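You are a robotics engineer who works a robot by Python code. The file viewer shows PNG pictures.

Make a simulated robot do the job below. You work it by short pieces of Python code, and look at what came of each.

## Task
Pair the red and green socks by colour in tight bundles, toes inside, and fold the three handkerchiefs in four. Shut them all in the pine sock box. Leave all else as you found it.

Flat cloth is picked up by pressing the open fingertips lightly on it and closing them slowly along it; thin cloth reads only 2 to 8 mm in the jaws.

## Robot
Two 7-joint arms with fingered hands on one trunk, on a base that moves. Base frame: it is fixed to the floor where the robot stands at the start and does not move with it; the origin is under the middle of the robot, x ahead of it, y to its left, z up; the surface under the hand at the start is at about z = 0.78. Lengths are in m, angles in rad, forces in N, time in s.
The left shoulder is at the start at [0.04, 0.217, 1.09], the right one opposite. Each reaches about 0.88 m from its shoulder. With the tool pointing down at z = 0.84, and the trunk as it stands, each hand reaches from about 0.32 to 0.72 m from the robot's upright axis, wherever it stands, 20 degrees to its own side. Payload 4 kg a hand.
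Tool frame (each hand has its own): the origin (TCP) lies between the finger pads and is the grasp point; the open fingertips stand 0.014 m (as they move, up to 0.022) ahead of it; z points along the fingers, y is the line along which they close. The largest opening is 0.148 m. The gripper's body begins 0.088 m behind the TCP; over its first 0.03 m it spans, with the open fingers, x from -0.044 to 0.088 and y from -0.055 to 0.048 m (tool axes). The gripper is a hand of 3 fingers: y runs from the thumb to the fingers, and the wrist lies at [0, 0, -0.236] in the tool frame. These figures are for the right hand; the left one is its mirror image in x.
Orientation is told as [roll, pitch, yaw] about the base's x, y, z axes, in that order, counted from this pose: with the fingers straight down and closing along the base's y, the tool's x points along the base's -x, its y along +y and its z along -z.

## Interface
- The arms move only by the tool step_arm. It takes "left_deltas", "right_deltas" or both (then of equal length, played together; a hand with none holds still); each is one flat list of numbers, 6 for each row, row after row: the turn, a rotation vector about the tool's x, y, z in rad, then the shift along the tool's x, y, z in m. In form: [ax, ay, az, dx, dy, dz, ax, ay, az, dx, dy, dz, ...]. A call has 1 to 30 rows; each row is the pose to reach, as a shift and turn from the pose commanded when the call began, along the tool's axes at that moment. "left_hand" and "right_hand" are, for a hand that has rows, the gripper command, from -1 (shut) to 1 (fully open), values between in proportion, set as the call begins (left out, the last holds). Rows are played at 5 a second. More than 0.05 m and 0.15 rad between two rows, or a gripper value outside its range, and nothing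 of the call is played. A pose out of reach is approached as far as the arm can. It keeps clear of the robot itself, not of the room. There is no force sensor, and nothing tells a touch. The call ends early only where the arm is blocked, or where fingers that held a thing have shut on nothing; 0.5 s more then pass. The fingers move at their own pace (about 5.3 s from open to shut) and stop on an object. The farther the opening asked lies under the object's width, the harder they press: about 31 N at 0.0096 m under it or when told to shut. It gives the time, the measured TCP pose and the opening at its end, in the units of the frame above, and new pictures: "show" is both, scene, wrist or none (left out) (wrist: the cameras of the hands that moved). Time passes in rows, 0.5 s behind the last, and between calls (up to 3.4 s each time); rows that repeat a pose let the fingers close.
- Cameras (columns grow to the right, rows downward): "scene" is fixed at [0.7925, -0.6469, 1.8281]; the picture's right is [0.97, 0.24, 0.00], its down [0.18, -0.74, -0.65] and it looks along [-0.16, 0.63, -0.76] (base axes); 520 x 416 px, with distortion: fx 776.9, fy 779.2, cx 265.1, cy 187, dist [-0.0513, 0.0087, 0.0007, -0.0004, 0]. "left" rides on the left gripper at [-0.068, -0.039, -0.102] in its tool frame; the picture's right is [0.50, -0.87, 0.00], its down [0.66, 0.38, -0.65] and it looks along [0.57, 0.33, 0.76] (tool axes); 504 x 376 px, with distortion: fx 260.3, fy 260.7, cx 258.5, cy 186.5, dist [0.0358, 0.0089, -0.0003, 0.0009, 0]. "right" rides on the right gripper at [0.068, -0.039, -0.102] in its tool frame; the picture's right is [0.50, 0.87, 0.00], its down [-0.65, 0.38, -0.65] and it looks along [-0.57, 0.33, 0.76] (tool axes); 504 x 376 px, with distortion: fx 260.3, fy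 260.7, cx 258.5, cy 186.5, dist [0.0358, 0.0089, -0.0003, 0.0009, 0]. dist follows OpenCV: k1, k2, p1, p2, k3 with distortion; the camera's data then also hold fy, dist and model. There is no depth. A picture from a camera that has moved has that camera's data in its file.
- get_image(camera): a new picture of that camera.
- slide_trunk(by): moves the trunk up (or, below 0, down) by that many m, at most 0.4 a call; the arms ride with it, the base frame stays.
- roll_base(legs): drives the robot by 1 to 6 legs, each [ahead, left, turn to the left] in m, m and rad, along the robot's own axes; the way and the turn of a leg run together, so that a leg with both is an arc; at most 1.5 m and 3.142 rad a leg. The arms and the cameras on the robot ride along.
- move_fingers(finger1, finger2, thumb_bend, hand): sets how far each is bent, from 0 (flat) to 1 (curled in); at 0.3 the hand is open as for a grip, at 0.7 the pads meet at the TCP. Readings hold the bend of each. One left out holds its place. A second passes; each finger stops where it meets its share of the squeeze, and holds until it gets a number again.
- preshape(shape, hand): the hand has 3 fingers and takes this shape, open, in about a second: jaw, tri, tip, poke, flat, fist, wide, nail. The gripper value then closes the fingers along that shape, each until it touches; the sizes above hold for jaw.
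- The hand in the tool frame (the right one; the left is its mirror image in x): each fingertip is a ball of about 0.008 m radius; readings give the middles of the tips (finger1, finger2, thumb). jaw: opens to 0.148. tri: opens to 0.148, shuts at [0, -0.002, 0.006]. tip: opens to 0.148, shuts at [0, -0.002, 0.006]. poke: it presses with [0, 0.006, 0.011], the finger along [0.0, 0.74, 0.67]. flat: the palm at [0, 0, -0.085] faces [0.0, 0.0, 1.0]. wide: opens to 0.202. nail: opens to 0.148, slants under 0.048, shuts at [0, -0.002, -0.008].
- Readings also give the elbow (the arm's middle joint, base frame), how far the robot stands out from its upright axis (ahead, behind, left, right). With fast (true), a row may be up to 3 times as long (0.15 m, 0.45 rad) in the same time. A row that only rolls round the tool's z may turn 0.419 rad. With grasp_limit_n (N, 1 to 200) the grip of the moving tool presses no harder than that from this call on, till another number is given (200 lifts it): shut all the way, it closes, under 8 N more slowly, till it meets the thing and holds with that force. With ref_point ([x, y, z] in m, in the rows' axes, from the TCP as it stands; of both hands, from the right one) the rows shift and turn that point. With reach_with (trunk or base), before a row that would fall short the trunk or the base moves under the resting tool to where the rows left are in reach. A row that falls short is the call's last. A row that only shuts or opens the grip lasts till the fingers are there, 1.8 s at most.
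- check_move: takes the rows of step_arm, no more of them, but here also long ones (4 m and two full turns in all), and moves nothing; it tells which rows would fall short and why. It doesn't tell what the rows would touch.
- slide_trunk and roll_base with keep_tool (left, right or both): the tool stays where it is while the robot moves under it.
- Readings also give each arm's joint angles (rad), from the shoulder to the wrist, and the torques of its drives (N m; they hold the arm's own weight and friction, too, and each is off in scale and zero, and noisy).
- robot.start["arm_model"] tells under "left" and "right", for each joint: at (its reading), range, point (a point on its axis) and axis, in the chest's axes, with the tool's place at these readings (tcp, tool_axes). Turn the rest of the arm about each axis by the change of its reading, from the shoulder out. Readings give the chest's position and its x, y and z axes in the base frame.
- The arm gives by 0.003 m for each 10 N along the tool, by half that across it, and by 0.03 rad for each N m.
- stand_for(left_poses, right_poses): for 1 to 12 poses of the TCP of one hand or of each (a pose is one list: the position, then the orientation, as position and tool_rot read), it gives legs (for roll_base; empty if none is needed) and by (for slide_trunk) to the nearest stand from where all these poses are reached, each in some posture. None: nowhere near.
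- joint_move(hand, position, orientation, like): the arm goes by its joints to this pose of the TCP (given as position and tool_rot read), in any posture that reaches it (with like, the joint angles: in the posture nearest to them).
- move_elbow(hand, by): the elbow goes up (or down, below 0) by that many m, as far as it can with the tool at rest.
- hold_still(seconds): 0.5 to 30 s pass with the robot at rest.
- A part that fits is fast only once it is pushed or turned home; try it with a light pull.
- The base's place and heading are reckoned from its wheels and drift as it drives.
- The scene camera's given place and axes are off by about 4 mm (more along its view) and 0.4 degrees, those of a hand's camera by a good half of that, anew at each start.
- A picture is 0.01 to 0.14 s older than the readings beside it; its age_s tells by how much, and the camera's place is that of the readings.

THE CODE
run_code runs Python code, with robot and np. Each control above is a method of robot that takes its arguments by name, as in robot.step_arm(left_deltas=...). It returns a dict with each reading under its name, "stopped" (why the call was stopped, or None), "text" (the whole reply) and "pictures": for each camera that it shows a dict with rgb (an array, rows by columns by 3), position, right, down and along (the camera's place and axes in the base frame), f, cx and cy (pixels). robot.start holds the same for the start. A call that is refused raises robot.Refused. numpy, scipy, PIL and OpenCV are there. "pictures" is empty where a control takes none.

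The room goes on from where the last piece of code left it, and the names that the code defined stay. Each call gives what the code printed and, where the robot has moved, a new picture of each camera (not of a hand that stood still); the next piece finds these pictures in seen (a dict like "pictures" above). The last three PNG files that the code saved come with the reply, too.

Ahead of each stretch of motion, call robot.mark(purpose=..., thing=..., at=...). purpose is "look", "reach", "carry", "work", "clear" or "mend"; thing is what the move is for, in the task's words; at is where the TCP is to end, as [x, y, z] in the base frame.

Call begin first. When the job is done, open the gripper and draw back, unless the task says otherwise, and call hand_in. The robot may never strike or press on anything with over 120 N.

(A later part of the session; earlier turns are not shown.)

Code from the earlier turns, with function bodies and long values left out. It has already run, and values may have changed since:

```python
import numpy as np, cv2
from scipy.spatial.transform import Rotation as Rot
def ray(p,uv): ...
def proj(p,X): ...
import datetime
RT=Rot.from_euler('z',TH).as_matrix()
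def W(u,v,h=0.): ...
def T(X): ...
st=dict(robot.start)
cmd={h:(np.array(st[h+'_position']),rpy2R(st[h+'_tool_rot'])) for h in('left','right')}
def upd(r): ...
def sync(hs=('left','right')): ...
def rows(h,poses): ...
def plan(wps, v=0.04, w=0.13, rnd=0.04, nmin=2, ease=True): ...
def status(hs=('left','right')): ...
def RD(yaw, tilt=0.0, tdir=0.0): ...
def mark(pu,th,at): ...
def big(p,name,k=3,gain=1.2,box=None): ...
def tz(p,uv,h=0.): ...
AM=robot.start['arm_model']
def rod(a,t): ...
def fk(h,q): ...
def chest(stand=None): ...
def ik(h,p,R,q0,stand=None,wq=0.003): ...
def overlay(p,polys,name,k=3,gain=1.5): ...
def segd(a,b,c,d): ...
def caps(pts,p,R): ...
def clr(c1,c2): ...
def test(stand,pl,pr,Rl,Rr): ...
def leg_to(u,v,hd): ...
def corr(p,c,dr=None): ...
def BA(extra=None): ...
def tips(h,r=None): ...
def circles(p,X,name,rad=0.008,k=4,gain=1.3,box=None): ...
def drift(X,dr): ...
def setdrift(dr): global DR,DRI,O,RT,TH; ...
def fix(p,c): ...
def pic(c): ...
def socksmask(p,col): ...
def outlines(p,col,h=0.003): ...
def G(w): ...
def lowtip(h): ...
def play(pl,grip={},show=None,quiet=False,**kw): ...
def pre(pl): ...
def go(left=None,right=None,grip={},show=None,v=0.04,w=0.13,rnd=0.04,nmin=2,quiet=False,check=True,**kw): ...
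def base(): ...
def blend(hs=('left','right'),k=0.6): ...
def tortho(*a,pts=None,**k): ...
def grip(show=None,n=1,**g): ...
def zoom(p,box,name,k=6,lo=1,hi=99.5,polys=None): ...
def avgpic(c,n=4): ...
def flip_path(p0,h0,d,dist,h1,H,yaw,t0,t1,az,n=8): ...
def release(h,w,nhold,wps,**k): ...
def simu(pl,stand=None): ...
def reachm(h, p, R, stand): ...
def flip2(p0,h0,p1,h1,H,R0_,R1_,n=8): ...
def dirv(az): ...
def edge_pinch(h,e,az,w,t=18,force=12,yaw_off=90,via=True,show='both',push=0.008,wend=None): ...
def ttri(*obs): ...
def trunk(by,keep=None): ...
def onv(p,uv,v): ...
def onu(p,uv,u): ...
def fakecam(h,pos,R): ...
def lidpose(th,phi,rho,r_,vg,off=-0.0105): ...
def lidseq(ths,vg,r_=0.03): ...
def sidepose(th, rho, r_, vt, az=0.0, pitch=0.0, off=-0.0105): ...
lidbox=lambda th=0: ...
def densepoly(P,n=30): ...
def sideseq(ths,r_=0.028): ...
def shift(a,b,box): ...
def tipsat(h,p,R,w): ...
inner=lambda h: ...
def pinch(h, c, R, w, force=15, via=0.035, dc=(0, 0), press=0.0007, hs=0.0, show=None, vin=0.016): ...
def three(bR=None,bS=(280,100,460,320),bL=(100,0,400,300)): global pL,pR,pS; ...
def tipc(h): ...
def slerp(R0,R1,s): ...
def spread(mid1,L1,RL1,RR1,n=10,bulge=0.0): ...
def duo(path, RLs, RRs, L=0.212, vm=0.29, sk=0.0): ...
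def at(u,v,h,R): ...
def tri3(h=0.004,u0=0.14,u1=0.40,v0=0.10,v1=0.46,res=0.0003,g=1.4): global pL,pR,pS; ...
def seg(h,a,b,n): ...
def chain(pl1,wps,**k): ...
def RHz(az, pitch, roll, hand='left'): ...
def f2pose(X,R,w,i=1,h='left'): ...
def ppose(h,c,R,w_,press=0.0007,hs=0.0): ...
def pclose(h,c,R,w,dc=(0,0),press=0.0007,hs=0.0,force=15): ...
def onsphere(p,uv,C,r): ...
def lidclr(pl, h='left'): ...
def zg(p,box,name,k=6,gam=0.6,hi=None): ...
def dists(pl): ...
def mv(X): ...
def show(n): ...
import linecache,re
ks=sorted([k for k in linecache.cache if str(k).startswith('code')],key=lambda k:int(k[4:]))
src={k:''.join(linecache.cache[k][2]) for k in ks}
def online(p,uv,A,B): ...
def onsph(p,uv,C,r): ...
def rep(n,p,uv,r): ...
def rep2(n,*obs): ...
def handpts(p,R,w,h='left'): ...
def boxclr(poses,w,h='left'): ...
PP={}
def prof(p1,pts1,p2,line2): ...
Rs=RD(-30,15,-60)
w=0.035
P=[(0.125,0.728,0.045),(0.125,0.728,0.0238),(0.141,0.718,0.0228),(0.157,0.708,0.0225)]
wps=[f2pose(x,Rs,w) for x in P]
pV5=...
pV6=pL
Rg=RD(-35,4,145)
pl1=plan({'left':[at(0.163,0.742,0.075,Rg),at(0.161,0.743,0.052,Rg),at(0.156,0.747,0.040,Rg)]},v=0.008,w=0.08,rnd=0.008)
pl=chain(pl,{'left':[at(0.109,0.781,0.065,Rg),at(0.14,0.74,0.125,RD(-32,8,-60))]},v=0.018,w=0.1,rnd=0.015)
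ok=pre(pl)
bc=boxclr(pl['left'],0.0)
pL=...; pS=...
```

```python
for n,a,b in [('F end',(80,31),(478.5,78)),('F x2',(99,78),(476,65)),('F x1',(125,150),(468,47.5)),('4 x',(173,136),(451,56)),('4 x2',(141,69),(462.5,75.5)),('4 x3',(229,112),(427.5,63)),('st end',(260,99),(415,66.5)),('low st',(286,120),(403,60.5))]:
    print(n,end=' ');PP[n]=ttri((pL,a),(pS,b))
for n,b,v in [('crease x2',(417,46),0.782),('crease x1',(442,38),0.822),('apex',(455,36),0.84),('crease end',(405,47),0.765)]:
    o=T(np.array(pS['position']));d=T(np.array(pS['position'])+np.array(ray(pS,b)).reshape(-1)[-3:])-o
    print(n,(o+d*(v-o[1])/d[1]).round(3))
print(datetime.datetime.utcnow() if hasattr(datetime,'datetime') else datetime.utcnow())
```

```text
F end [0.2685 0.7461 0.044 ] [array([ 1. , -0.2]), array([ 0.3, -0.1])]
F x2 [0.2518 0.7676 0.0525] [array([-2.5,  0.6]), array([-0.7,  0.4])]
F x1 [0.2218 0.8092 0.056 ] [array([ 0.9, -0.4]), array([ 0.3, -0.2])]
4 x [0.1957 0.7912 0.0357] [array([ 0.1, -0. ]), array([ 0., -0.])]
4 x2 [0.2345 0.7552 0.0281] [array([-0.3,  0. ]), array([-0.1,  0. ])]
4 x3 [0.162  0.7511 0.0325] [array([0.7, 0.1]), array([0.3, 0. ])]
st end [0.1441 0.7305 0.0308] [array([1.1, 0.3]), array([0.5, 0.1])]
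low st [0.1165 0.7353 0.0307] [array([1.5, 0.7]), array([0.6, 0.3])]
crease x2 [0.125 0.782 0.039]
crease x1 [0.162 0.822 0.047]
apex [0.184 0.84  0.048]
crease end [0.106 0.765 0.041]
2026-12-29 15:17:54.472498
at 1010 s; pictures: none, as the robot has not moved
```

```python
zoom(pS,(335,0,520,160),'b.png',k=6)
zg(pV6,(0,0,260,220),'a.png',4,0.7,170)
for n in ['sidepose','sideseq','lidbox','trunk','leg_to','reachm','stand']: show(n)
for k in ks:
    if 'sideseq' in src[k] and ('go(' in src[k] or 'play(' in src[k] or 'roll_base' in src[k]): print('#',k);print(src[k][:1000])
```

```text
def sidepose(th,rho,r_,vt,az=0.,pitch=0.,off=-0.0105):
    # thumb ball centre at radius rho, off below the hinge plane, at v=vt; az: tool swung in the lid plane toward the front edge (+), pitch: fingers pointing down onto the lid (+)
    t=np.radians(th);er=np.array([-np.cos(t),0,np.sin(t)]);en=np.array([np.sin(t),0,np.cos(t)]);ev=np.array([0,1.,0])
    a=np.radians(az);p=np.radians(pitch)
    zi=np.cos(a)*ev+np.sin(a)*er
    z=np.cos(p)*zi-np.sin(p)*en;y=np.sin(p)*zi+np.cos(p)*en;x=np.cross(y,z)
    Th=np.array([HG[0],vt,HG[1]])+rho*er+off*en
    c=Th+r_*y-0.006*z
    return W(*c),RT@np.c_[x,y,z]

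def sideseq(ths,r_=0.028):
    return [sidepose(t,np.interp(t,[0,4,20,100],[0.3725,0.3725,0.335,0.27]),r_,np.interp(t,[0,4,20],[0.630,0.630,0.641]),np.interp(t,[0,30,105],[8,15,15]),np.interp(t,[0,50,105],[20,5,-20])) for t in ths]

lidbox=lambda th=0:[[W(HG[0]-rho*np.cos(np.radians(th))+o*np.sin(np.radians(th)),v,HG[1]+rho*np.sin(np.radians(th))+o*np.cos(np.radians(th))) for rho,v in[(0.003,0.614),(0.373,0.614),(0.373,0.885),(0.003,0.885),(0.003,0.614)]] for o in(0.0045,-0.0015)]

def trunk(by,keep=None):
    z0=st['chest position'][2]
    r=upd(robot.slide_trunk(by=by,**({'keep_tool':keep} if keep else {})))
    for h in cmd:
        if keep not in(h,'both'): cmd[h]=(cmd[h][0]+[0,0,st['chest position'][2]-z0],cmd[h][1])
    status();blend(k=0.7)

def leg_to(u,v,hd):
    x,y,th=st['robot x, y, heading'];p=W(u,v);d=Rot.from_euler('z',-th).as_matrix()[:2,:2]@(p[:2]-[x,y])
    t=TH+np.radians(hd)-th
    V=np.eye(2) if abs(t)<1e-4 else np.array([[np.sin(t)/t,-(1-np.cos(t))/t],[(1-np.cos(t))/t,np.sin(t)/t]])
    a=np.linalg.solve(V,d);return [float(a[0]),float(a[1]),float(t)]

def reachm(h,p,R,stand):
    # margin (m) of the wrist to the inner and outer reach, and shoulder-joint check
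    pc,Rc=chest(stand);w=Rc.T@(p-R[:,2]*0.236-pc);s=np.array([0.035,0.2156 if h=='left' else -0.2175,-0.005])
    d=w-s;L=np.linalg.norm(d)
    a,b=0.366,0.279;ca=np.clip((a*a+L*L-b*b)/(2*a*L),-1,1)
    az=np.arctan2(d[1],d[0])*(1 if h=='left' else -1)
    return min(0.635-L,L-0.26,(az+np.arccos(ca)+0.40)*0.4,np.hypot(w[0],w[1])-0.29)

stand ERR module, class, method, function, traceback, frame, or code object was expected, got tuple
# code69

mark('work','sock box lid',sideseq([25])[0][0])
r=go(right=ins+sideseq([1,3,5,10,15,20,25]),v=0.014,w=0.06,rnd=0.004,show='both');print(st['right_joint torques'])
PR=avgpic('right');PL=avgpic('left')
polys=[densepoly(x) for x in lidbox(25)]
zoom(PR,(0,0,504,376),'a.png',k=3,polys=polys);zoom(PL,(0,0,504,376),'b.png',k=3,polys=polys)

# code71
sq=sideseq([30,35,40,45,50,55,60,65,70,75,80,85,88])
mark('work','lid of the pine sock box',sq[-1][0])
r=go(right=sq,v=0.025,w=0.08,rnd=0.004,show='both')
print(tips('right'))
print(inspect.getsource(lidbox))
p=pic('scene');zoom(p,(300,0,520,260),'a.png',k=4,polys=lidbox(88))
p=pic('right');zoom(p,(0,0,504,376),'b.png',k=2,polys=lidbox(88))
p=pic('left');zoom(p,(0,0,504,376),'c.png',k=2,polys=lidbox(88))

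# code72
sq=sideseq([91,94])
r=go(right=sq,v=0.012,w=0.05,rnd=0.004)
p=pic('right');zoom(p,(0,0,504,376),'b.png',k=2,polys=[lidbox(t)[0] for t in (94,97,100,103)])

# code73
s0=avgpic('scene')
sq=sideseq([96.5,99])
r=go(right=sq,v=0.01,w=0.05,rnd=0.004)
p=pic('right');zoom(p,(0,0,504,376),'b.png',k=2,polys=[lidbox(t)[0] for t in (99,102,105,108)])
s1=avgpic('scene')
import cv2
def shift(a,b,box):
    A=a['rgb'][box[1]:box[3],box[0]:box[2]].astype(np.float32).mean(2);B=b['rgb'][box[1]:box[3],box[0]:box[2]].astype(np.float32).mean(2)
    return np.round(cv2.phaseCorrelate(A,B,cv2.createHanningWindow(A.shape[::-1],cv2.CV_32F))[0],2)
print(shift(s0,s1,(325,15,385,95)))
at 1010 s; pictures: b.png, a.png
```

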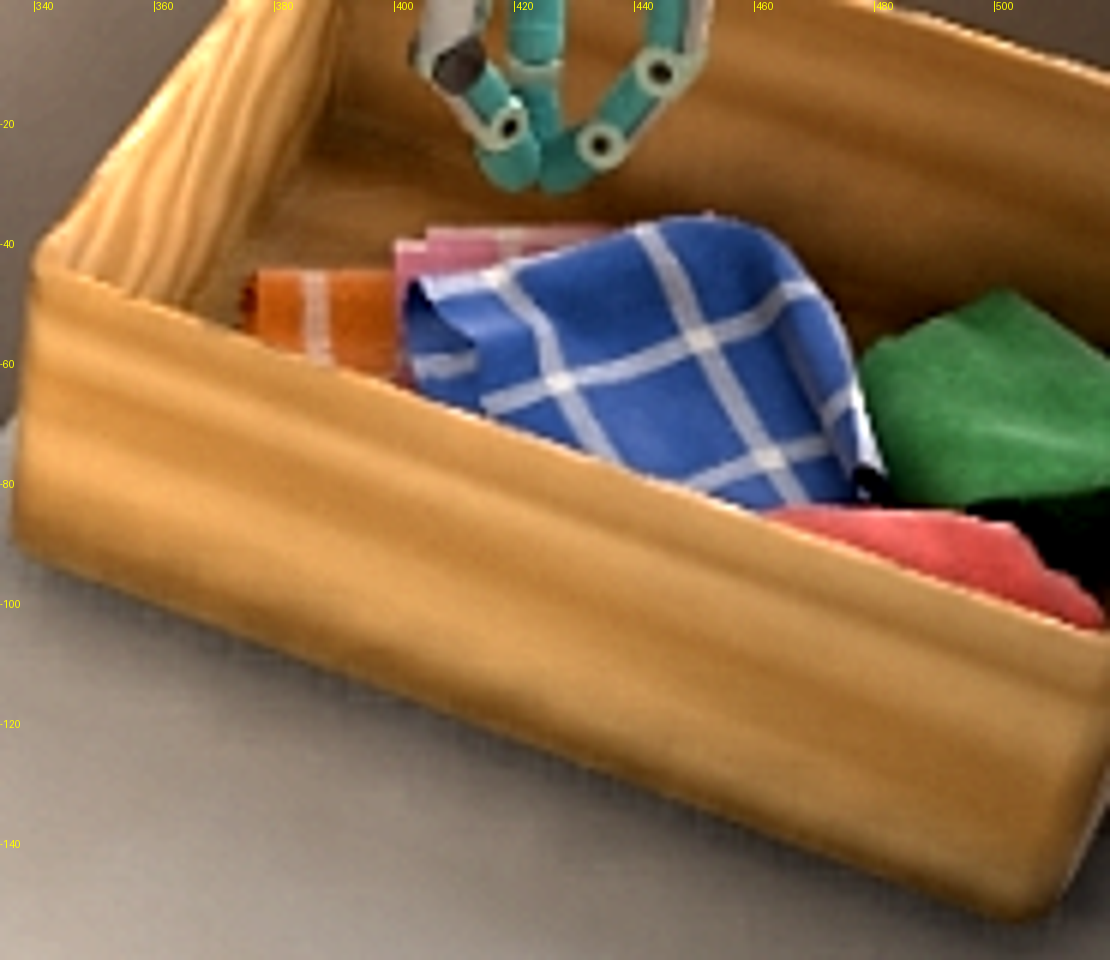

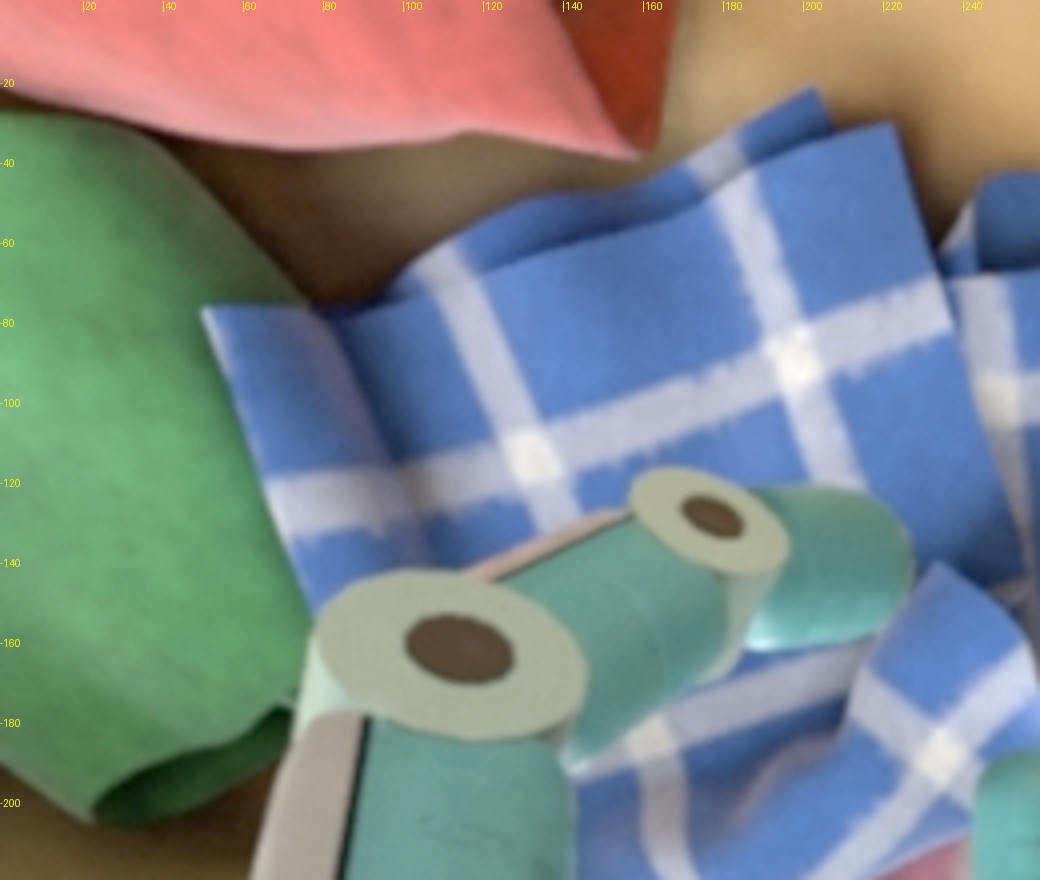

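```python
for n in list(range(62,69))+[70,74,75,76]:
    k='code%d'%n
    if k in src: print('#',k);print('\n'.join(l for l in src[k].split('\n') if not re.search(r'^zoom|^tortho|^$',l.strip()))[:900])
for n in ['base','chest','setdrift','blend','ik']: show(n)
base();print(st['chest position'],T(np.array(st['chest position'])))
ttri((pV6,(159,37)),(pV5,(146,50)));ttri((pV6,(159,37)),(pS,(461,85)))
```

```text
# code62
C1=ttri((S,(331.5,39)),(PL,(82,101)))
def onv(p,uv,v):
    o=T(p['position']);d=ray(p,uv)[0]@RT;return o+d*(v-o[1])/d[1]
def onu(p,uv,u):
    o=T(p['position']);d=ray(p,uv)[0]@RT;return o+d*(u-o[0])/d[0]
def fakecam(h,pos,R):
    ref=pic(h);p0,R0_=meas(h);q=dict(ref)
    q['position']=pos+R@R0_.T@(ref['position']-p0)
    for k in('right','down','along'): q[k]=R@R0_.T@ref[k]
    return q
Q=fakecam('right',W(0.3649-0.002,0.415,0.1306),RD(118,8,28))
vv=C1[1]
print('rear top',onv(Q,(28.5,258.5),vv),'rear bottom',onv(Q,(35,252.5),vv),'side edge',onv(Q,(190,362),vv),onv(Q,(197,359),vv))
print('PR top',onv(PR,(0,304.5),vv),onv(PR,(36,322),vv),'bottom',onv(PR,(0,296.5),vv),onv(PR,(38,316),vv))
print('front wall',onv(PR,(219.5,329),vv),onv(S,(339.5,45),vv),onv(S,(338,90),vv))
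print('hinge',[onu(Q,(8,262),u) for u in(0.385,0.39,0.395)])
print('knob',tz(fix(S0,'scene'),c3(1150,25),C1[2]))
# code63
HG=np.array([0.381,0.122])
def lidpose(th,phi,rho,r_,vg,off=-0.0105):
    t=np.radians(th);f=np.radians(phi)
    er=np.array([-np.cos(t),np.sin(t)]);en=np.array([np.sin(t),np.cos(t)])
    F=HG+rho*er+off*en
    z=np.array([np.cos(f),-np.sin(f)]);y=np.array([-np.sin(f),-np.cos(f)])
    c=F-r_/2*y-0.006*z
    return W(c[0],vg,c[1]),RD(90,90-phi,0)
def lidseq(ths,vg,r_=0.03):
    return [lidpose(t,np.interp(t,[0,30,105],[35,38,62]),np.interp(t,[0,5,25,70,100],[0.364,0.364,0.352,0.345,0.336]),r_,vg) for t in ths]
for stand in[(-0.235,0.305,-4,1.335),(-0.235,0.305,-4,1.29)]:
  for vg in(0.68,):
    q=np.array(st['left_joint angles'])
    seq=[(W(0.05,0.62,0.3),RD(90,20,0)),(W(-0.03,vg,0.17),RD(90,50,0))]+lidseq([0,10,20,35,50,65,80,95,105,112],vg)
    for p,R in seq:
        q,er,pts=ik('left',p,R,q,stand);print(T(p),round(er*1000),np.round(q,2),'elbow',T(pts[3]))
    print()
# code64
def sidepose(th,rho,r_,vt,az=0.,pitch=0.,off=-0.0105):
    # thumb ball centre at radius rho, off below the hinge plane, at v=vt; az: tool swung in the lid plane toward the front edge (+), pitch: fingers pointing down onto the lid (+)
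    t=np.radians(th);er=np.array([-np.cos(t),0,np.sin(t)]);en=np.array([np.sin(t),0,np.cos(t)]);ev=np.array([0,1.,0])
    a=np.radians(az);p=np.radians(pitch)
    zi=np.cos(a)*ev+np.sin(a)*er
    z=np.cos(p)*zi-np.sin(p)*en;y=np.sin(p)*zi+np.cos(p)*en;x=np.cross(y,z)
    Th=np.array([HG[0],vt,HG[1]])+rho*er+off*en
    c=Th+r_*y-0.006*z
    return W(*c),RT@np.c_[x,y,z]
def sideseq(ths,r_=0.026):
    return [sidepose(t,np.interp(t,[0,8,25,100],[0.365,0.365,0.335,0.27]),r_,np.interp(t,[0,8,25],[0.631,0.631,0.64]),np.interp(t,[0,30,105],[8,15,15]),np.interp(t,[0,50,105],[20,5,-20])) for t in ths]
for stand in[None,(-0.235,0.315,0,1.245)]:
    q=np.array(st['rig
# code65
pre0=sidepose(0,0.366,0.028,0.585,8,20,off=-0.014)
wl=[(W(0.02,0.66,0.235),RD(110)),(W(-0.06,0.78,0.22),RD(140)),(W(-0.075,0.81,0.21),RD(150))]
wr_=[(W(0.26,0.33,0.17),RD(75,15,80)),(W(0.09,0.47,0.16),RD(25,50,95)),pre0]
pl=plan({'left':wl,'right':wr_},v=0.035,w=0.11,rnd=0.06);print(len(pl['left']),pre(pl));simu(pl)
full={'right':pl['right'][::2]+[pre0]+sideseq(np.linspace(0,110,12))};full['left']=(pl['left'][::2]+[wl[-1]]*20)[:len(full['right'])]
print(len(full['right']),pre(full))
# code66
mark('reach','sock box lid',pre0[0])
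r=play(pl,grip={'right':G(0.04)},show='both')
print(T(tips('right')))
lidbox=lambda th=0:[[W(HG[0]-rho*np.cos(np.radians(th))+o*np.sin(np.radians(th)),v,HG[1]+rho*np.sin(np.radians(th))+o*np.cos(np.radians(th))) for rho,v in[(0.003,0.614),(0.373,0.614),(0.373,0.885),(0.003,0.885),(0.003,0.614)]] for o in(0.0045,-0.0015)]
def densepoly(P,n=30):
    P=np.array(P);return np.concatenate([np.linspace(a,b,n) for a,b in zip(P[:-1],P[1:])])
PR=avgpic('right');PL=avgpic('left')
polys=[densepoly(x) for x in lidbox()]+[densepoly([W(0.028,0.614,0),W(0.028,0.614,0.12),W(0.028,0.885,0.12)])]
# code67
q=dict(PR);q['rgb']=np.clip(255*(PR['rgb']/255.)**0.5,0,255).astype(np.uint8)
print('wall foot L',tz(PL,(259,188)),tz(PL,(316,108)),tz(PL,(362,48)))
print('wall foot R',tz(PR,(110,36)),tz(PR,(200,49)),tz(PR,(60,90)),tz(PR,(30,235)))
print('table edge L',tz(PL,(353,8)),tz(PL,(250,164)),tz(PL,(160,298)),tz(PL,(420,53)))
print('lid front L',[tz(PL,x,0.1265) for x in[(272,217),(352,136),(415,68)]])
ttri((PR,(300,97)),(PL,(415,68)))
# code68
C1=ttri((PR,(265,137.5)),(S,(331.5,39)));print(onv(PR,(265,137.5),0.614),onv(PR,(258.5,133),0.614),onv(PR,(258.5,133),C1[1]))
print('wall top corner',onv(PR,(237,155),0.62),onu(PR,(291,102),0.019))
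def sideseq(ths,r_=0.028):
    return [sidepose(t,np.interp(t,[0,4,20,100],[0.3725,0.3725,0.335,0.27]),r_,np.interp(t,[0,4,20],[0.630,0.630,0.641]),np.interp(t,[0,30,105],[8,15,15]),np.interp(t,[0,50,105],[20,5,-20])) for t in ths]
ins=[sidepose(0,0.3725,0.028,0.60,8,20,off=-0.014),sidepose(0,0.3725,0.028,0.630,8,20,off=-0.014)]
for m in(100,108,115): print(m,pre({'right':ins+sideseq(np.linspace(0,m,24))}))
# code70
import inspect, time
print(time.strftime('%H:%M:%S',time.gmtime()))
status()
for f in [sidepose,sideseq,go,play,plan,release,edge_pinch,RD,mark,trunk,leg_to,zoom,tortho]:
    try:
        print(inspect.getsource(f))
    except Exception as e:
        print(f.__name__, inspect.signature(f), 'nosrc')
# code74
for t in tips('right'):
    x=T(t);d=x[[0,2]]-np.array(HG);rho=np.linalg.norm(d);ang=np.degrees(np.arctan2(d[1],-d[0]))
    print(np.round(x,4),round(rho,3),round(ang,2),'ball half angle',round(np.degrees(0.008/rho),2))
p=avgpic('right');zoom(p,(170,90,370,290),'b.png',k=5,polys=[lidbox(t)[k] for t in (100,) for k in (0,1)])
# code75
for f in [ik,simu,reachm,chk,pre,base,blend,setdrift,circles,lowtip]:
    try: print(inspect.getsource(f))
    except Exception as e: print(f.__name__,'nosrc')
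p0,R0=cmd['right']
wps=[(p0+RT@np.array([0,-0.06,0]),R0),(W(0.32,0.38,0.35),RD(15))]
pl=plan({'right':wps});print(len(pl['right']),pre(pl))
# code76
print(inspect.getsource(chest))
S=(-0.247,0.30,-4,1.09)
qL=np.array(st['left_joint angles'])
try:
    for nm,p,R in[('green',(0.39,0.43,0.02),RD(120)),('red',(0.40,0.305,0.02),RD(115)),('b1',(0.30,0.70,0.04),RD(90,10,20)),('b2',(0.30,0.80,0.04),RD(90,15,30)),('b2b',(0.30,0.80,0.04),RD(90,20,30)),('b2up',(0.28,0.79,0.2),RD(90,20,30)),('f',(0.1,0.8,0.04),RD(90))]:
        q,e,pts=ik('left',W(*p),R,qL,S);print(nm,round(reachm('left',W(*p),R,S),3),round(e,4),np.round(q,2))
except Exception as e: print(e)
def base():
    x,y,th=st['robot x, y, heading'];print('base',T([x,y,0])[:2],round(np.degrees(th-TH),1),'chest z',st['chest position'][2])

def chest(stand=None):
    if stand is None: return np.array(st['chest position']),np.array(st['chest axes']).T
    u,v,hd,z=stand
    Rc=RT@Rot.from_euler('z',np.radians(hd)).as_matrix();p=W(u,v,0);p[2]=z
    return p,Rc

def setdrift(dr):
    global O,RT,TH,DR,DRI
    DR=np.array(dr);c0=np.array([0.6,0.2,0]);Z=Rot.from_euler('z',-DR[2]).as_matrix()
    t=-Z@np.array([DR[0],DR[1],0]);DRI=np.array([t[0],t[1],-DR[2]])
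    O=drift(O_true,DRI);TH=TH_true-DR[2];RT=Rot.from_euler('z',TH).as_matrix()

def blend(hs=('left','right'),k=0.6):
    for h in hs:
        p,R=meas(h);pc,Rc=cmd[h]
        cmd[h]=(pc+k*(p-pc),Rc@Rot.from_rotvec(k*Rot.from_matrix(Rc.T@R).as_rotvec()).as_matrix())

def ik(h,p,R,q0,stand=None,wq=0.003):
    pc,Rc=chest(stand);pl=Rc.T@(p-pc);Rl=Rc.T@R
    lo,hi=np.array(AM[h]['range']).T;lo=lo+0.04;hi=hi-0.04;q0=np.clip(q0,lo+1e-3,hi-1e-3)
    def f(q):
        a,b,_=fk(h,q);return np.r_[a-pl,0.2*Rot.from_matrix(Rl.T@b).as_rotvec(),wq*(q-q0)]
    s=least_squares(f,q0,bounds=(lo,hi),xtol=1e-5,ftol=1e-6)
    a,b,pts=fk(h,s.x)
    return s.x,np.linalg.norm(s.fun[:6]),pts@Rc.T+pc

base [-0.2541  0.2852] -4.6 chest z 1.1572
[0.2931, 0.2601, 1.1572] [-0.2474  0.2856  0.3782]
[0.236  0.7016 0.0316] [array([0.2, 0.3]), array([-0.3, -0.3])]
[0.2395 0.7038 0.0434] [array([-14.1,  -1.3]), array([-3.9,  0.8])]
at 1010 s; pictures: none, as the robot has not moved
```

```python
print(onv(pS,(490,85),0.69),onv(pS,(490,85),0.66),onv(pS,(502,48),0.84))
ths=[99,90,75,60,45,30,20,10,4,0]
for S_ in[(-0.254,0.285,-4.6,1.157),(-0.254,0.285,-4.6,1.245),(-0.254,0.285,17.7,1.2),(-0.254,0.33,17.7,1.157),(-0.266,0.373,17.7,1.157),(-0.266,0.373,17.7,1.245)]:
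    q=np.array(st['right_joint angles']);out=[]
    p0,R0_=sideseq([99])[0]
    seq=[(W(0.3,0.3,0.25),RD(110,40,80)),(p0+RT@np.array([0,-0.06,0]),R0_)]+sideseq(ths)
    for p,R in seq:
        q,er,pts=ik('right',p,R,q,S_);out.append((round(er*1000),round(1000*reachm('right',p,R,S_)),round(float(T(pts[3])[2]),2)))
    print(S_,out,q.round(2))
for t in(99,50,0):
    p,R=sideseq([t])[0];print(t,T(p),(RT.T@R).round(2).T,T(p-0.236*R[:,2]))
```

```text
[0.3014 0.69   0.084 ] [0.306  0.66   0.1094] [0.2816 0.84   0.0568]
(-0.254, 0.285, -4.6, 1.157) [(0, 115, 0.39), (14, -50, 0.36), (46, -82, 0.36), (32, -85, 0.36), (13, -94, 0.35), (0, -7, 0.35), (0, 24, 0.35), (0, 37, 0.35), (0, 40, 0.35), (0, 39, 0.34), (0, 30, 0.3), (0, 21, 0.28)] [ 1.32 -0.23 -1.86  1.72 -2.82  0.31 -2.26]
(-0.254, 0.285, -4.6, 1.245) [(0, 117, 0.42), (22, -50, 0.39), (53, -82, 0.4), (39, -85, 0.39), (19, -94, 0.39), (2, -31, 0.38), (0, 7, 0.37), (0, 20, 0.38), (0, 21, 0.37), (0, 18, 0.35), (0, 6, 0.32), (0, -5, 0.3)] [ 1.11 -0.22 -1.93  1.55 -2.82  0.19 -2.4 ]
(-0.254, 0.285, 17.7, 1.2) [(0, 173, 0.41), (0, 54, 0.33), (0, 24, 0.34), (0, 39, 0.33), (0, 65, 0.33), (0, 92, 0.33), (0, 123, 0.34), (0, 153, 0.35), (0, 125, 0.33), (0, 71, 0.28), (0, 40, 0.22), (0, 30, 0.18)] [ 0.85  0.15 -1.44  1.91 -2.82  0.71 -2.92]
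(-0.254, 0.33, 17.7, 1.157) [(0, 172, 0.39), (0, 77, 0.32), (0, 51, 0.33), (0, 66, 0.32), (0, 93, 0.32), (0, 122, 0.32), (0, 156, 0.33), (0, 154, 0.34), (0, 113, 0.33), (0, 57, 0.27), (0, 25, 0.2), (0, 15, 0.15)] [ 0.88  0.25 -1.38  2.12 -2.82  0.86 -2.93]
(-0.266, 0.373, 17.7, 1.157) [(0, 185, 0.4), (0, 81, 0.34), (0, 59, 0.34), (0, 75, 0.33), (0, 102, 0.33), (0, 133, 0.34), (0, 169, 0.34), (0, 160, 0.34), (0, 117, 0.33), (0, 61, 0.28), (0, 29, 0.22), (0, 18, 0.17)] [ 0.94  0.39 -1.44  2.22 -2.82  0.78 -2.82]
(-0.266, 0.373, 17.7, 1.245) [(0, 182, 0.45), (0, 68, 0.37), (0, 47, 0.37), (0, 63, 0.37), (0, 90, 0.36), (0, 120, 0.37), (0, 153, 0.37), (0, 160, 0.36), (0, 117, 0.35), (0, 61, 0.3), (0, 29, 0.24), (0, 18, 0.21)] [ 0.77  0.4  -1.49  2.04 -2.82  0.55 -2.91]
99 [0.4371 0.6274 0.3836] [[ 0.15 -0.26  0.95]
 [ 0.93 -0.29 -0.23]
 [ 0.33  0.92  0.2 ]] [0.3587 0.4098 0.337 ]
50 [0.1956 0.6376 0.3708] [[-0.62 -0.26  0.74]
 [ 0.75  0.08  0.66]
 [-0.23  0.96  0.14]] [0.2505 0.4105 0.3374]
0 [0.008  0.6339 0.1399] [[-0.99 -0.14  0.  ]
 [-0.05  0.34  0.94]
 [-0.13  0.93 -0.34]] [0.0388 0.4143 0.2206]
at 1010 s; pictures: none, as the robot has not moved
```

```python
wl=[at(0.135,0.73,0.175,RD(-25,4,-60)),at(0.10,0.635,0.215,RD(0))]
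pl=plan({'left':wl},v=0.03,w=0.1,rnd=0.04);ok=pre(pl);print(ok,len(pl['left']),boxclr(pl['left'],0.04));lidclr(pl)
q=np.array(st['left_joint angles'])
for p,R in pl['left']: q,er,pts=ik('left',p,R,q,None)
pc,Rc=chest();pc2,Rc2=chest((-0.266,0.373,17.7,1.157))
mvb=lambda X:T((np.array(X)-pc)@Rc@Rc2.T+pc2)
print('after base: L elbow',mvb(pts[3]),'L tcp',mvb(wl[-1][0]),'R tcp',mvb(cmd['right'][0]),'R elbow',mvb(st['right_elbow']) if 'right_elbow' in st else [k for k in st if 'elbow' in k])
print(leg_to(-0.266,0.373,17.7),{k:v for k,v in st.items() if 'stands out' in k or 'reach' in k or 'ahead' in k})
for k in ks:
    if 'roll_base' in src[k] and int(k[4:])<299: print('#',k,[l[:200] for l in src[k].split('\n') if 'leg_to' in l or 'roll_base' in l or 'setdrift' in l])
```

```text
True 9 [77, 81, 81, 77, 73, 73, 78, 83, 86]
[(208, 54, 0), (212, 73, 0), (219, 94, 0), (225, 104, 0), (232, 112, 0), (239, 120, 0), (247, 127, 0), (252, 133, 0), (255, 136, 0)]
[ 1.8   1.4  -1.51  2.27 -2.13  2.2  -1.37]
after base: L elbow [-0.3203  0.9542  0.3972] L tcp [-0.0777  0.8287  0.2221] R tcp [0.2519 0.3405 0.1516] R elbow [ 0.1401 -0.0251  0.3893]
[-0.00175753724021072, 0.0891115001048568, 0.38843264568635877] {'stands out': [0.54, 0.28, 0.65, 0.57], 'left hand out of reach, approached as far as the arm can': 'row 1', 'right hand out of reach, approached as far as the arm can': 'row 7 (row 7: joint 2 at its end (1 is at the shoulder); short by 0.003 m and 0.017 rad)'}
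# code10 ['def leg_to(u,v,hd):', 'lg=leg_to(-0.275,0.35,-22);print(lg)', "r=upd(robot.roll_base(legs=[lg]));print(r['text']);sync();status()"]
# code15 ["r=upd(robot.roll_base(legs=[leg_to(-0.275,0.285,-22)],keep_tool='both'));base();status();sync()"]
# code30 ["r=upd(robot.roll_base(legs=[leg_to(-0.272,0.37,17)],keep_tool='both'));base();status();print([k+': '+str(r[k]) for k in r if k not in robot.start])"]
# code77 ['lg=leg_to(-0.247,0.29,-4);print(lg)', "r=upd(robot.roll_base(legs=[lg]));print(r['stopped']);sync();base();status()"]
at 1010 s; pictures: scene
```

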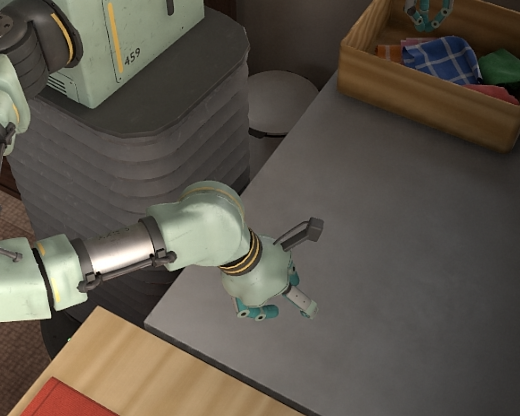

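```python
mark('clear','blue handkerchief',wl[-1][0]);play(pl,grip={'left':G(0.07)})
s_before=avgpic('scene')
mark('reach','lid of the pine sock box',W(0.252,0.34,0.152))
r=upd(robot.roll_base(legs=[leg_to(-0.266,0.373,17.7)]));print(r['stopped']);sync();base();status()
pS=avgpic('scene');print(shift(s_before,pS,(330,60,420,130)))
X=np.vstack([tips('right')]);print(proj(pS,X).round(1))
u0,v0=proj(pS,X).mean(0).astype(int)
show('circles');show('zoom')
```

```text
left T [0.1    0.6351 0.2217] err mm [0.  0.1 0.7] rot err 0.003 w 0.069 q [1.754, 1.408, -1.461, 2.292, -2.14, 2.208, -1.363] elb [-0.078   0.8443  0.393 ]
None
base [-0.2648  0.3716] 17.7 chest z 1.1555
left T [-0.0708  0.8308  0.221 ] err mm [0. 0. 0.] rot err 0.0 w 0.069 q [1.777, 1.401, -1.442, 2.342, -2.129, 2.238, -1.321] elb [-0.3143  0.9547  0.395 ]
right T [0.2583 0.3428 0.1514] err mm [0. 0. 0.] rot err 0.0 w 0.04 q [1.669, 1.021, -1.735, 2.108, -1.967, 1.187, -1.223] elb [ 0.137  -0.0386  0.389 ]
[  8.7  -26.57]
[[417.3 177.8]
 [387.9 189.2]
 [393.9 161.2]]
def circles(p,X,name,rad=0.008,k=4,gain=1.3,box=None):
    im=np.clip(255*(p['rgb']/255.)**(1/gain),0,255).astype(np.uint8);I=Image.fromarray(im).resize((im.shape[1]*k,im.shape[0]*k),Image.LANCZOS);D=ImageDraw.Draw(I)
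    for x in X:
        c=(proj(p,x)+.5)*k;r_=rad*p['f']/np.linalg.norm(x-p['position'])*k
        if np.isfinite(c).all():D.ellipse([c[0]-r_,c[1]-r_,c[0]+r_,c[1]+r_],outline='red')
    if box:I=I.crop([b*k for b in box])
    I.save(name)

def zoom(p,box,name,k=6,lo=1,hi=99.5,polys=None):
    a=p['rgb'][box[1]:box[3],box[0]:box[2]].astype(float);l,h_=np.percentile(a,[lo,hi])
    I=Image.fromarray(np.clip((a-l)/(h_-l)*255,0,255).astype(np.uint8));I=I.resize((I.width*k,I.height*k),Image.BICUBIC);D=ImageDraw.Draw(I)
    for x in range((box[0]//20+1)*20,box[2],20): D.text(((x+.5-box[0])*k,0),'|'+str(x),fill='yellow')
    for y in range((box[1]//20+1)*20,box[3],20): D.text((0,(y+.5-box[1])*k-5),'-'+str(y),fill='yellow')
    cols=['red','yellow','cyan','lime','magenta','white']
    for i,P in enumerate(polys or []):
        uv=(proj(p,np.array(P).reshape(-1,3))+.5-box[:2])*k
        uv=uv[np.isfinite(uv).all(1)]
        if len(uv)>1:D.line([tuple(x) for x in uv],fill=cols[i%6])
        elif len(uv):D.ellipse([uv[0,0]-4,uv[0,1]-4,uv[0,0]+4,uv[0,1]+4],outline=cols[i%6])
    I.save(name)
at 1015 s; pictures: scene, right, left
```

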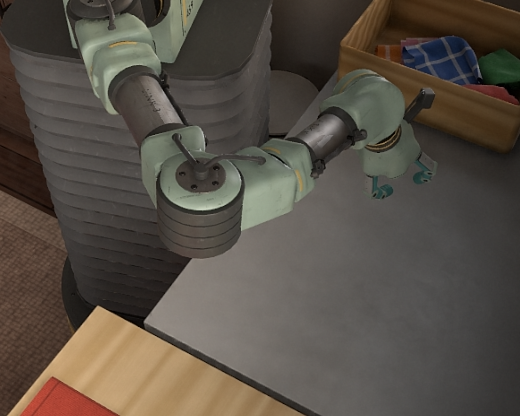

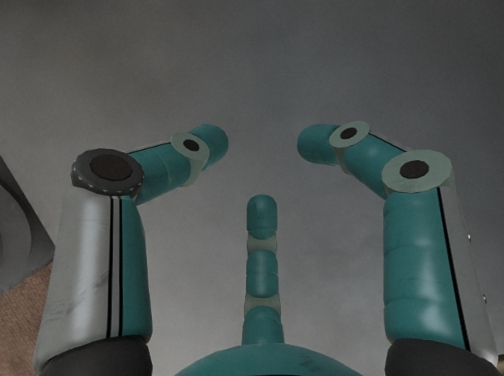

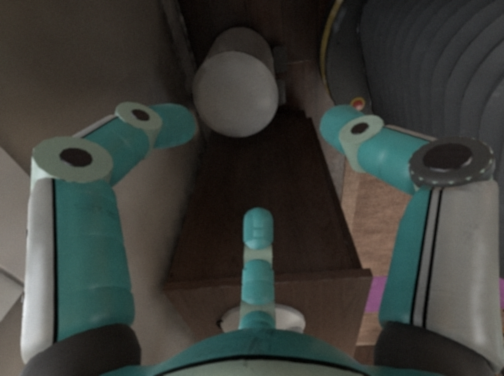

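```python
circles(pS,tips('right'),'a.png',k=10,box=(355,140,450,215))
p0,R0_=sideseq([99])[0];pre99=(p0+RT@np.array([0,-0.075,0]),R0_)
for k in ks:
    if 'setdrift(' in src[k] and int(k[4:])<299: print('#',k,[l[:240] for l in src[k].split('\n') if 'setdrift' in l])
print(DR)
mid=(W(0.36,0.44,0.27),slerp(cmd['right'][1],R0_,0.55))
print(np.degrees(np.linalg.norm(Rot.from_matrix(cmd['right'][1].T@R0_).as_rotvec())))
pl=plan({'right':[mid,pre99]},v=0.035,w=0.12,rnd=0.06);print(len(pl['right']),pre(pl));simu(pl)
full={'right':pl['right'][::2]+[pre99]+sideseq([99,90,80,70,60,50,40,30,20,12,4,0])+[sidepose(0,0.3725,0.028,0.585,8,20,off=-0.014)]}
print(len(full['right']),pre(full));simu(full)
```

```text
# code12 ['def setdrift(dr):', 'setdrift(xb[18:21]);ZT=0.779']
# code31 ['setdrift(DR+[0.002,0.0005,0]);sync()']
# code48 ['setdrift(DR+[-0.002,0.0005,0])']
# code79 ['setdrift(DR+[0.0015,-0.001,0])']
[ 0.006  -0.0007  0.0032]
76.86238618278914
14 True
[(0, 0, 303), (0, 0, 303), (0, 0, 303), (0, 0, 303), (0, 0, 303), (0, 0, 303), (0, 0, 303), (0, 0, 303), (0, 0, 303), (0, 0, 303), (0, 0, 303), (0, 0, 303), (0, 0, 303), (0, 0, 303)]
{'left': array([ 1.7856,  1.3909, -1.4425,  2.3204, -2.1312,  2.2516, -1.3403]), 'right': array([ 1.1026,  0.4898, -0.7889,  1.4152, -1.2657,  0.3876, -2.2927])}
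21 True
[(0, 0, 303), (0, 0, 303), (0, 0, 303), (0, 0, 303), (0, 0, 303), (0, 0, 303), (0, 0, 303), (0, 0, 303), (0, 0, 303), (0, 0, 303), (0, 0, 303), (0, 0, 303), (0, 6, 303), (0, 14, 291), (0, 15, 260), (0, 10, 234), (0, 0, 214), (0, 0, 206), (0, 0, 210), (0, 0, 216), (0, 0, 257)]
{'left': array([ 1.7856,  1.3909, -1.4425,  2.3204, -2.1312,  2.2516, -1.3403]), 'right': array([ 0.795 ,  0.5205, -1.3351,  2.3893, -2.8088,  0.8438, -2.9619])}
at 1015 s; pictures: scene, a.png
```

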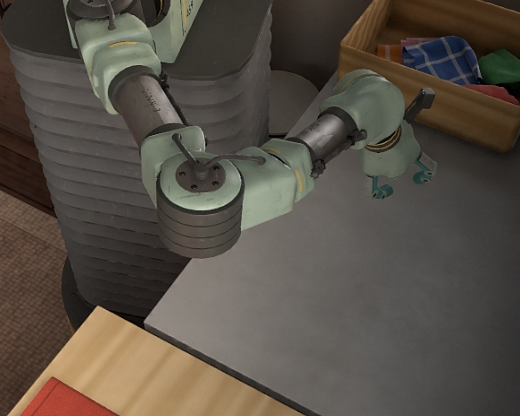

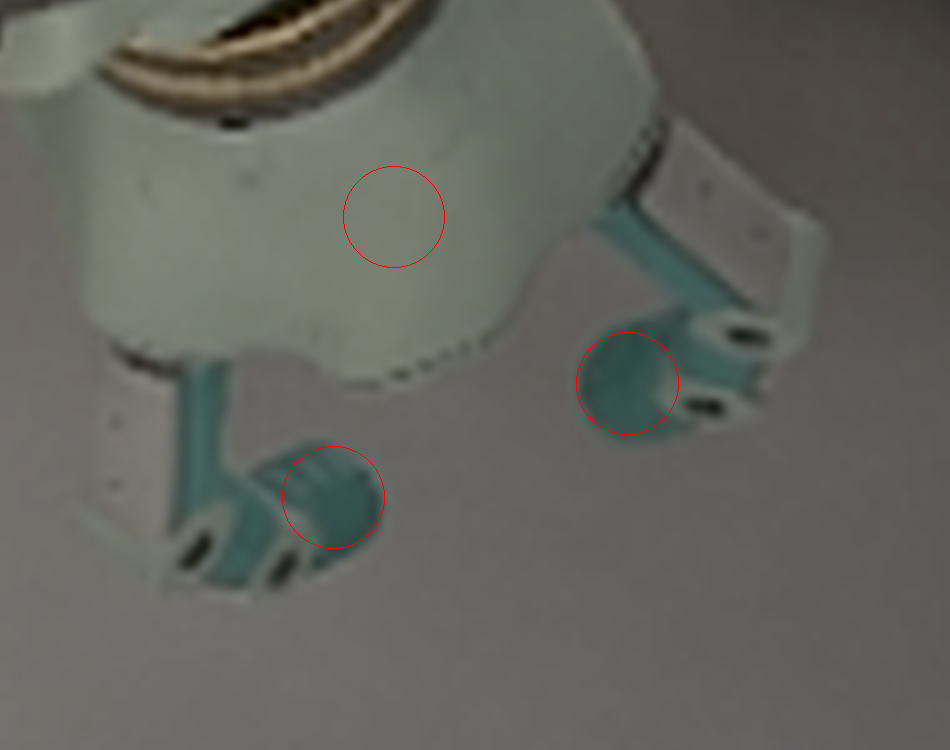

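```python
for z_ in(1.1555,1.20,1.245):
    S_=(-0.2648,0.3716,17.7,z_);q=np.array(st['right_joint angles']);out=[]
    for p,R in pl['right']: q,er,pts=ik('right',p,R,q,S_)
    for t in[99,95,90,85,80,75,70,65,60,55,50,45,40,35,30,25,20,15,10,5,0]:
        p,R=sideseq([t])[0];q,er,pts=ik('right',p,R,q,S_);out.append((t,round(er*1000),round(q[4],1),round(q[5],2),round(q[6],1),round(float(T(pts[3])[2]),2)))
    print(z_,[tuple(float(x) for x in o) for o in out[::2]])
print(np.array(AM['right']['range']).round(2))
seq=[pre99]+sideseq(np.linspace(99,0,24))
full={'right':pl['right'][3::3]+seq};print(len(full['right']))
print(robot.check_move(right_deltas=rows('right',full['right']))['text'][:600])
```

```text
1.1555 [(99.0, 0.0, -1.3, 0.4, -2.4, 0.25), (90.0, 0.0, -1.3, 0.48, -2.6, 0.23), (80.0, 0.0, -1.3, 0.56, -2.9, 0.22), (70.0, 1.0, -1.5, 0.78, -3.0, 0.19), (60.0, 11.0, -1.6, 0.76, -3.0, 0.19), (50.0, 18.0, -1.6, 0.65, -3.0, 0.21), (40.0, 19.0, -1.6, 0.47, -3.0, 0.23), (30.0, 14.0, -1.6, 0.24, -3.0, 0.28), (20.0, 0.0, -1.8, 0.23, -2.9, 0.28), (10.0, 0.0, -2.5, 0.59, -2.7, 0.22), (0.0, 0.0, -2.8, 0.79, -2.8, 0.17)]
1.2 [(99.0, 0.0, -1.2, 0.44, -2.6, 0.27), (90.0, 0.0, -1.2, 0.52, -2.8, 0.25), (80.0, 0.0, -1.4, 0.7, -3.0, 0.22), (70.0, 10.0, -1.6, 0.77, -3.0, 0.21), (60.0, 20.0, -1.6, 0.69, -3.0, 0.21), (50.0, 26.0, -1.6, 0.56, -3.0, 0.23), (40.0, 25.0, -1.6, 0.35, -3.0, 0.27), (30.0, 19.0, -1.6, 0.11, -3.0, 0.32), (20.0, 0.0, -2.0, 0.03, -2.6, 0.34), (10.0, 0.0, -2.6, 0.44, -2.7, 0.25), (0.0, 0.0, -2.8, 0.69, -2.9, 0.19)]
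1.245 [(99.0, 0.0, -1.2, 0.51, -2.8, 0.28), (90.0, 0.0, -1.3, 0.64, -3.0, 0.26), (80.0, 10.0, -1.6, 0.78, -3.0, 0.24), (70.0, 21.0, -1.6, 0.72, -3.0, 0.23), (60.0, 29.0, -1.6, 0.62, -3.0, 0.24), (50.0, 34.0, -1.6, 0.46, -3.0, 0.27), (40.0, 32.0, -1.6, 0.23, -3.0, 0.31), (30.0, 0.0, -2.0, -0.47, -2.2, 0.43), (20.0, 0.0, -2.1, -0.07, -2.6, 0.36), (10.0, 0.0, -2.5, 0.35, -2.7, 0.27), (0.0, 0.0, -2.8, 0.56, -2.9, 0.21)]
[[-1.15  2.97]
 [-0.4   2.57]
 [-2.57  2.57]
 [ 0.03  2.51]
 [-2.86  2.86]
 [-2.86  2.86]
 [-3.    3.  ]]
29
every row is in reach
right fingertips at the last pose, as now bent (base frame): [[0.611, 0.537, 0.931], [0.658, 0.53, 0.931], [0.633, 0.52, 0.891]]
at 1015 s; pictures: scene
```

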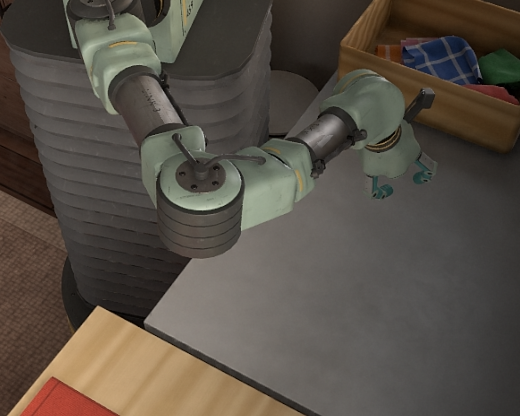

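```python
mark('reach','lid of the pine sock box',p0)
play(pl,grip={'right':G(0.04)})
pR=avgpic('right');pS=avgpic('scene')
zoom(pR,(0,0,504,376),'a.png',k=2,polys=[densepoly(x) for x in lidbox(100)])
zoom(pR,(170,40,370,290),'b.png',k=5,polys=[densepoly(x,200) for x in lidbox(100)])
print(T(tips('right')))
q=np.array(st['right_joint angles']);out=[]
for t in[99,95,90,85,80,75,70,65,60,55,50,45,40,35,30,25,20,15,10,5,0]:
    p,R=sideseq([t])[0];q,er,pts=ik('right',p,R,q,None);out.append((t,round(er*1000),round(q[4],1),round(q[5],2),round(q[6],1),round(float(T(pts[3])[2]),2)))
print([tuple(float(x) for x in o) for o in out[::2]])
```

```text
right T [0.4363 0.5503 0.3846] err mm [-1.4 -1.8  1. ] rot err 0.005 w 0.04 q [1.101, 0.518, -0.812, 1.447, -1.23, 0.363, -2.292] elb [0.1787 0.1147 0.243 ]
[[0.4548 0.5455 0.405 ]
 [0.4471 0.5562 0.3588]
 [0.4129 0.5634 0.3917]]
[(99.0, 0.0, -1.3, 0.31, -2.3, 0.25), (90.0, 0.0, -1.3, 0.4, -2.5, 0.23), (80.0, 0.0, -1.2, 0.5, -2.8, 0.22), (70.0, 0.0, -1.3, 0.58, -3.0, 0.21), (60.0, 6.0, -1.6, 0.78, -3.0, 0.18), (50.0, 14.0, -1.6, 0.67, -3.0, 0.2), (40.0, 15.0, -1.6, 0.48, -3.0, 0.23), (30.0, 10.0, -1.6, 0.23, -3.0, 0.28), (20.0, 0.0, -2.0, 0.32, -2.8, 0.26), (10.0, 0.0, -2.5, 0.64, -2.7, 0.21), (0.0, 0.0, -2.8, 0.89, -3.0, 0.14)]
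at 1019 s; pictures: scene, right, a.png, b.png
```

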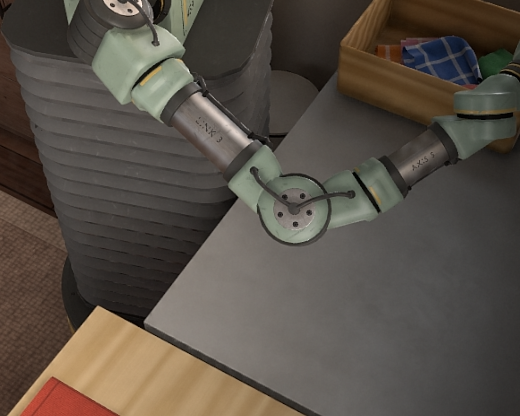

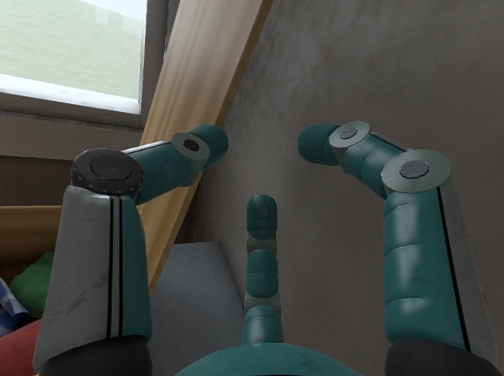

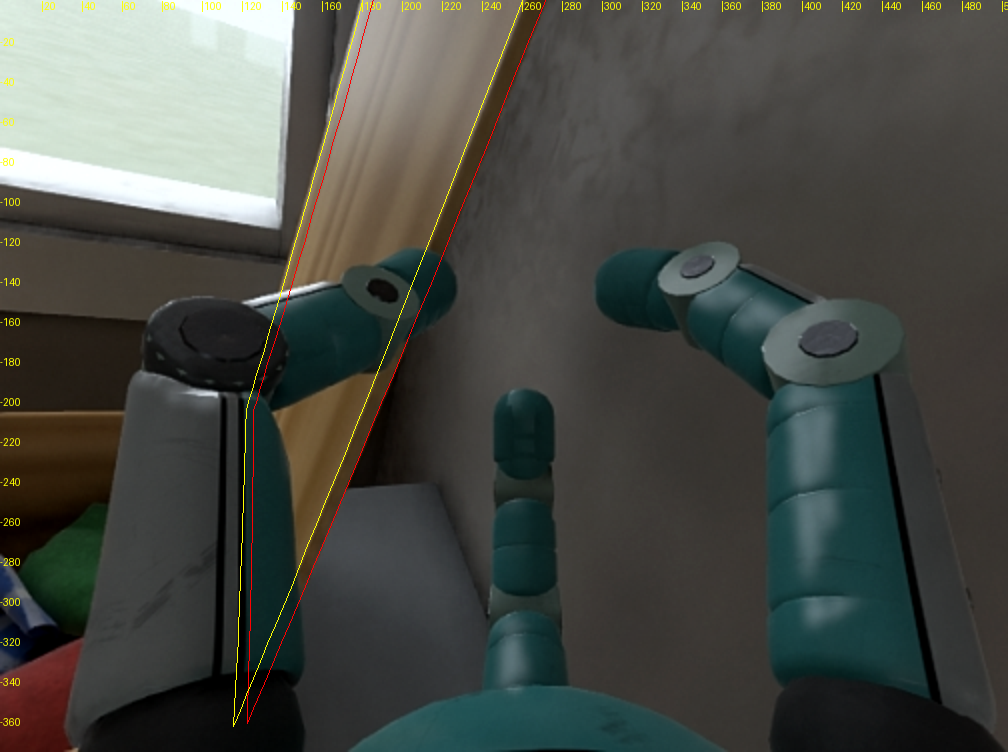

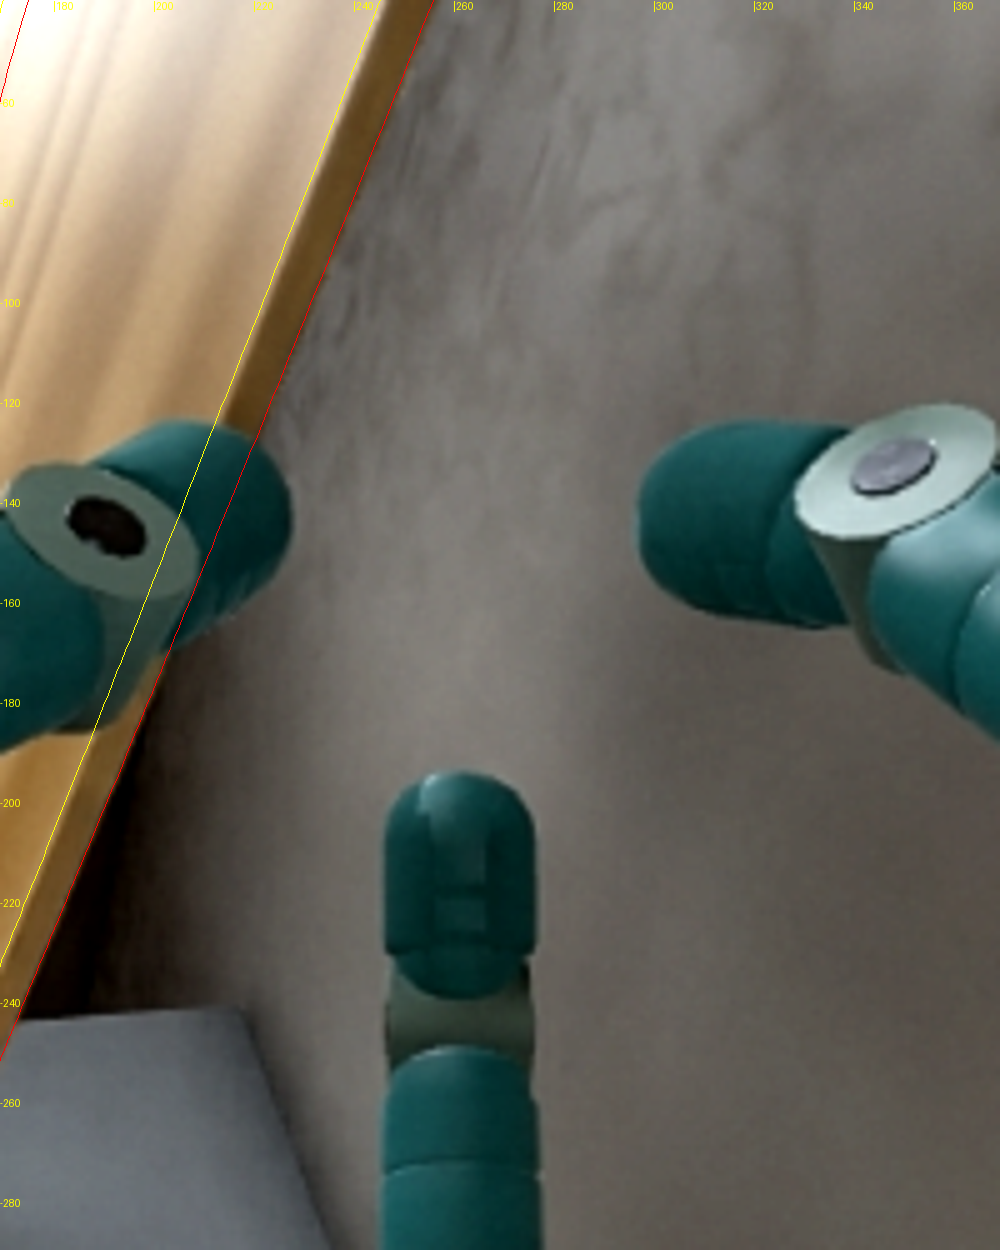

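```python
pl1=plan({'right':[(p0+RT@np.array([0,-0.03,0]),R0_),(p0,R0_)]},v=0.016,w=0.08,rnd=0.004)
pl2=chain(pl1,{'right':sideseq([96,92,88,84])},v=0.011,w=0.05,rnd=0.004)
ok=pre(pl2);print(ok,len(pl2['right']))
c0=dict(cmd)
if ok:
    mark('work','lid of the pine sock box',pl2['right'][-1][0]);play(pl2)
    pR=avgpic('right')
    zoom(pR,(60,0,400,376),'a.png',k=3,polys=[densepoly(lidbox(t)[0],100) for t in(84,87)])
    pl3=plan({'right':sideseq([80,75,70,65,60,55,50,45,40,35,30,25,20,15,10])},v=0.024,w=0.08,rnd=0.004)
    print(len(pl3['right']),pre(pl3))
```

```text
True 16
right T [0.3669 0.6283 0.4031] err mm [-1.2 -1.8  0.8] rot err 0.006 w 0.04 q [1.063, 0.328, -0.73, 1.456, -1.26, 0.463, -2.681] elb [0.1755 0.1803 0.221 ]
right hand would fall short: row 7, 8, 9, 10, 11, 12, 13, 14, 15, 16, 17, 18, 19, 20, 21, 22 (row 7: joint 7 at its end (1 is at the shoulder); short by 0.013 m and 0.052 rad; another posture of the arm reaches the last pose; with reach_with the robot looks for a place from which the rows are in reach)
22 False
at 1023 s; pictures: scene, right, a.png
```

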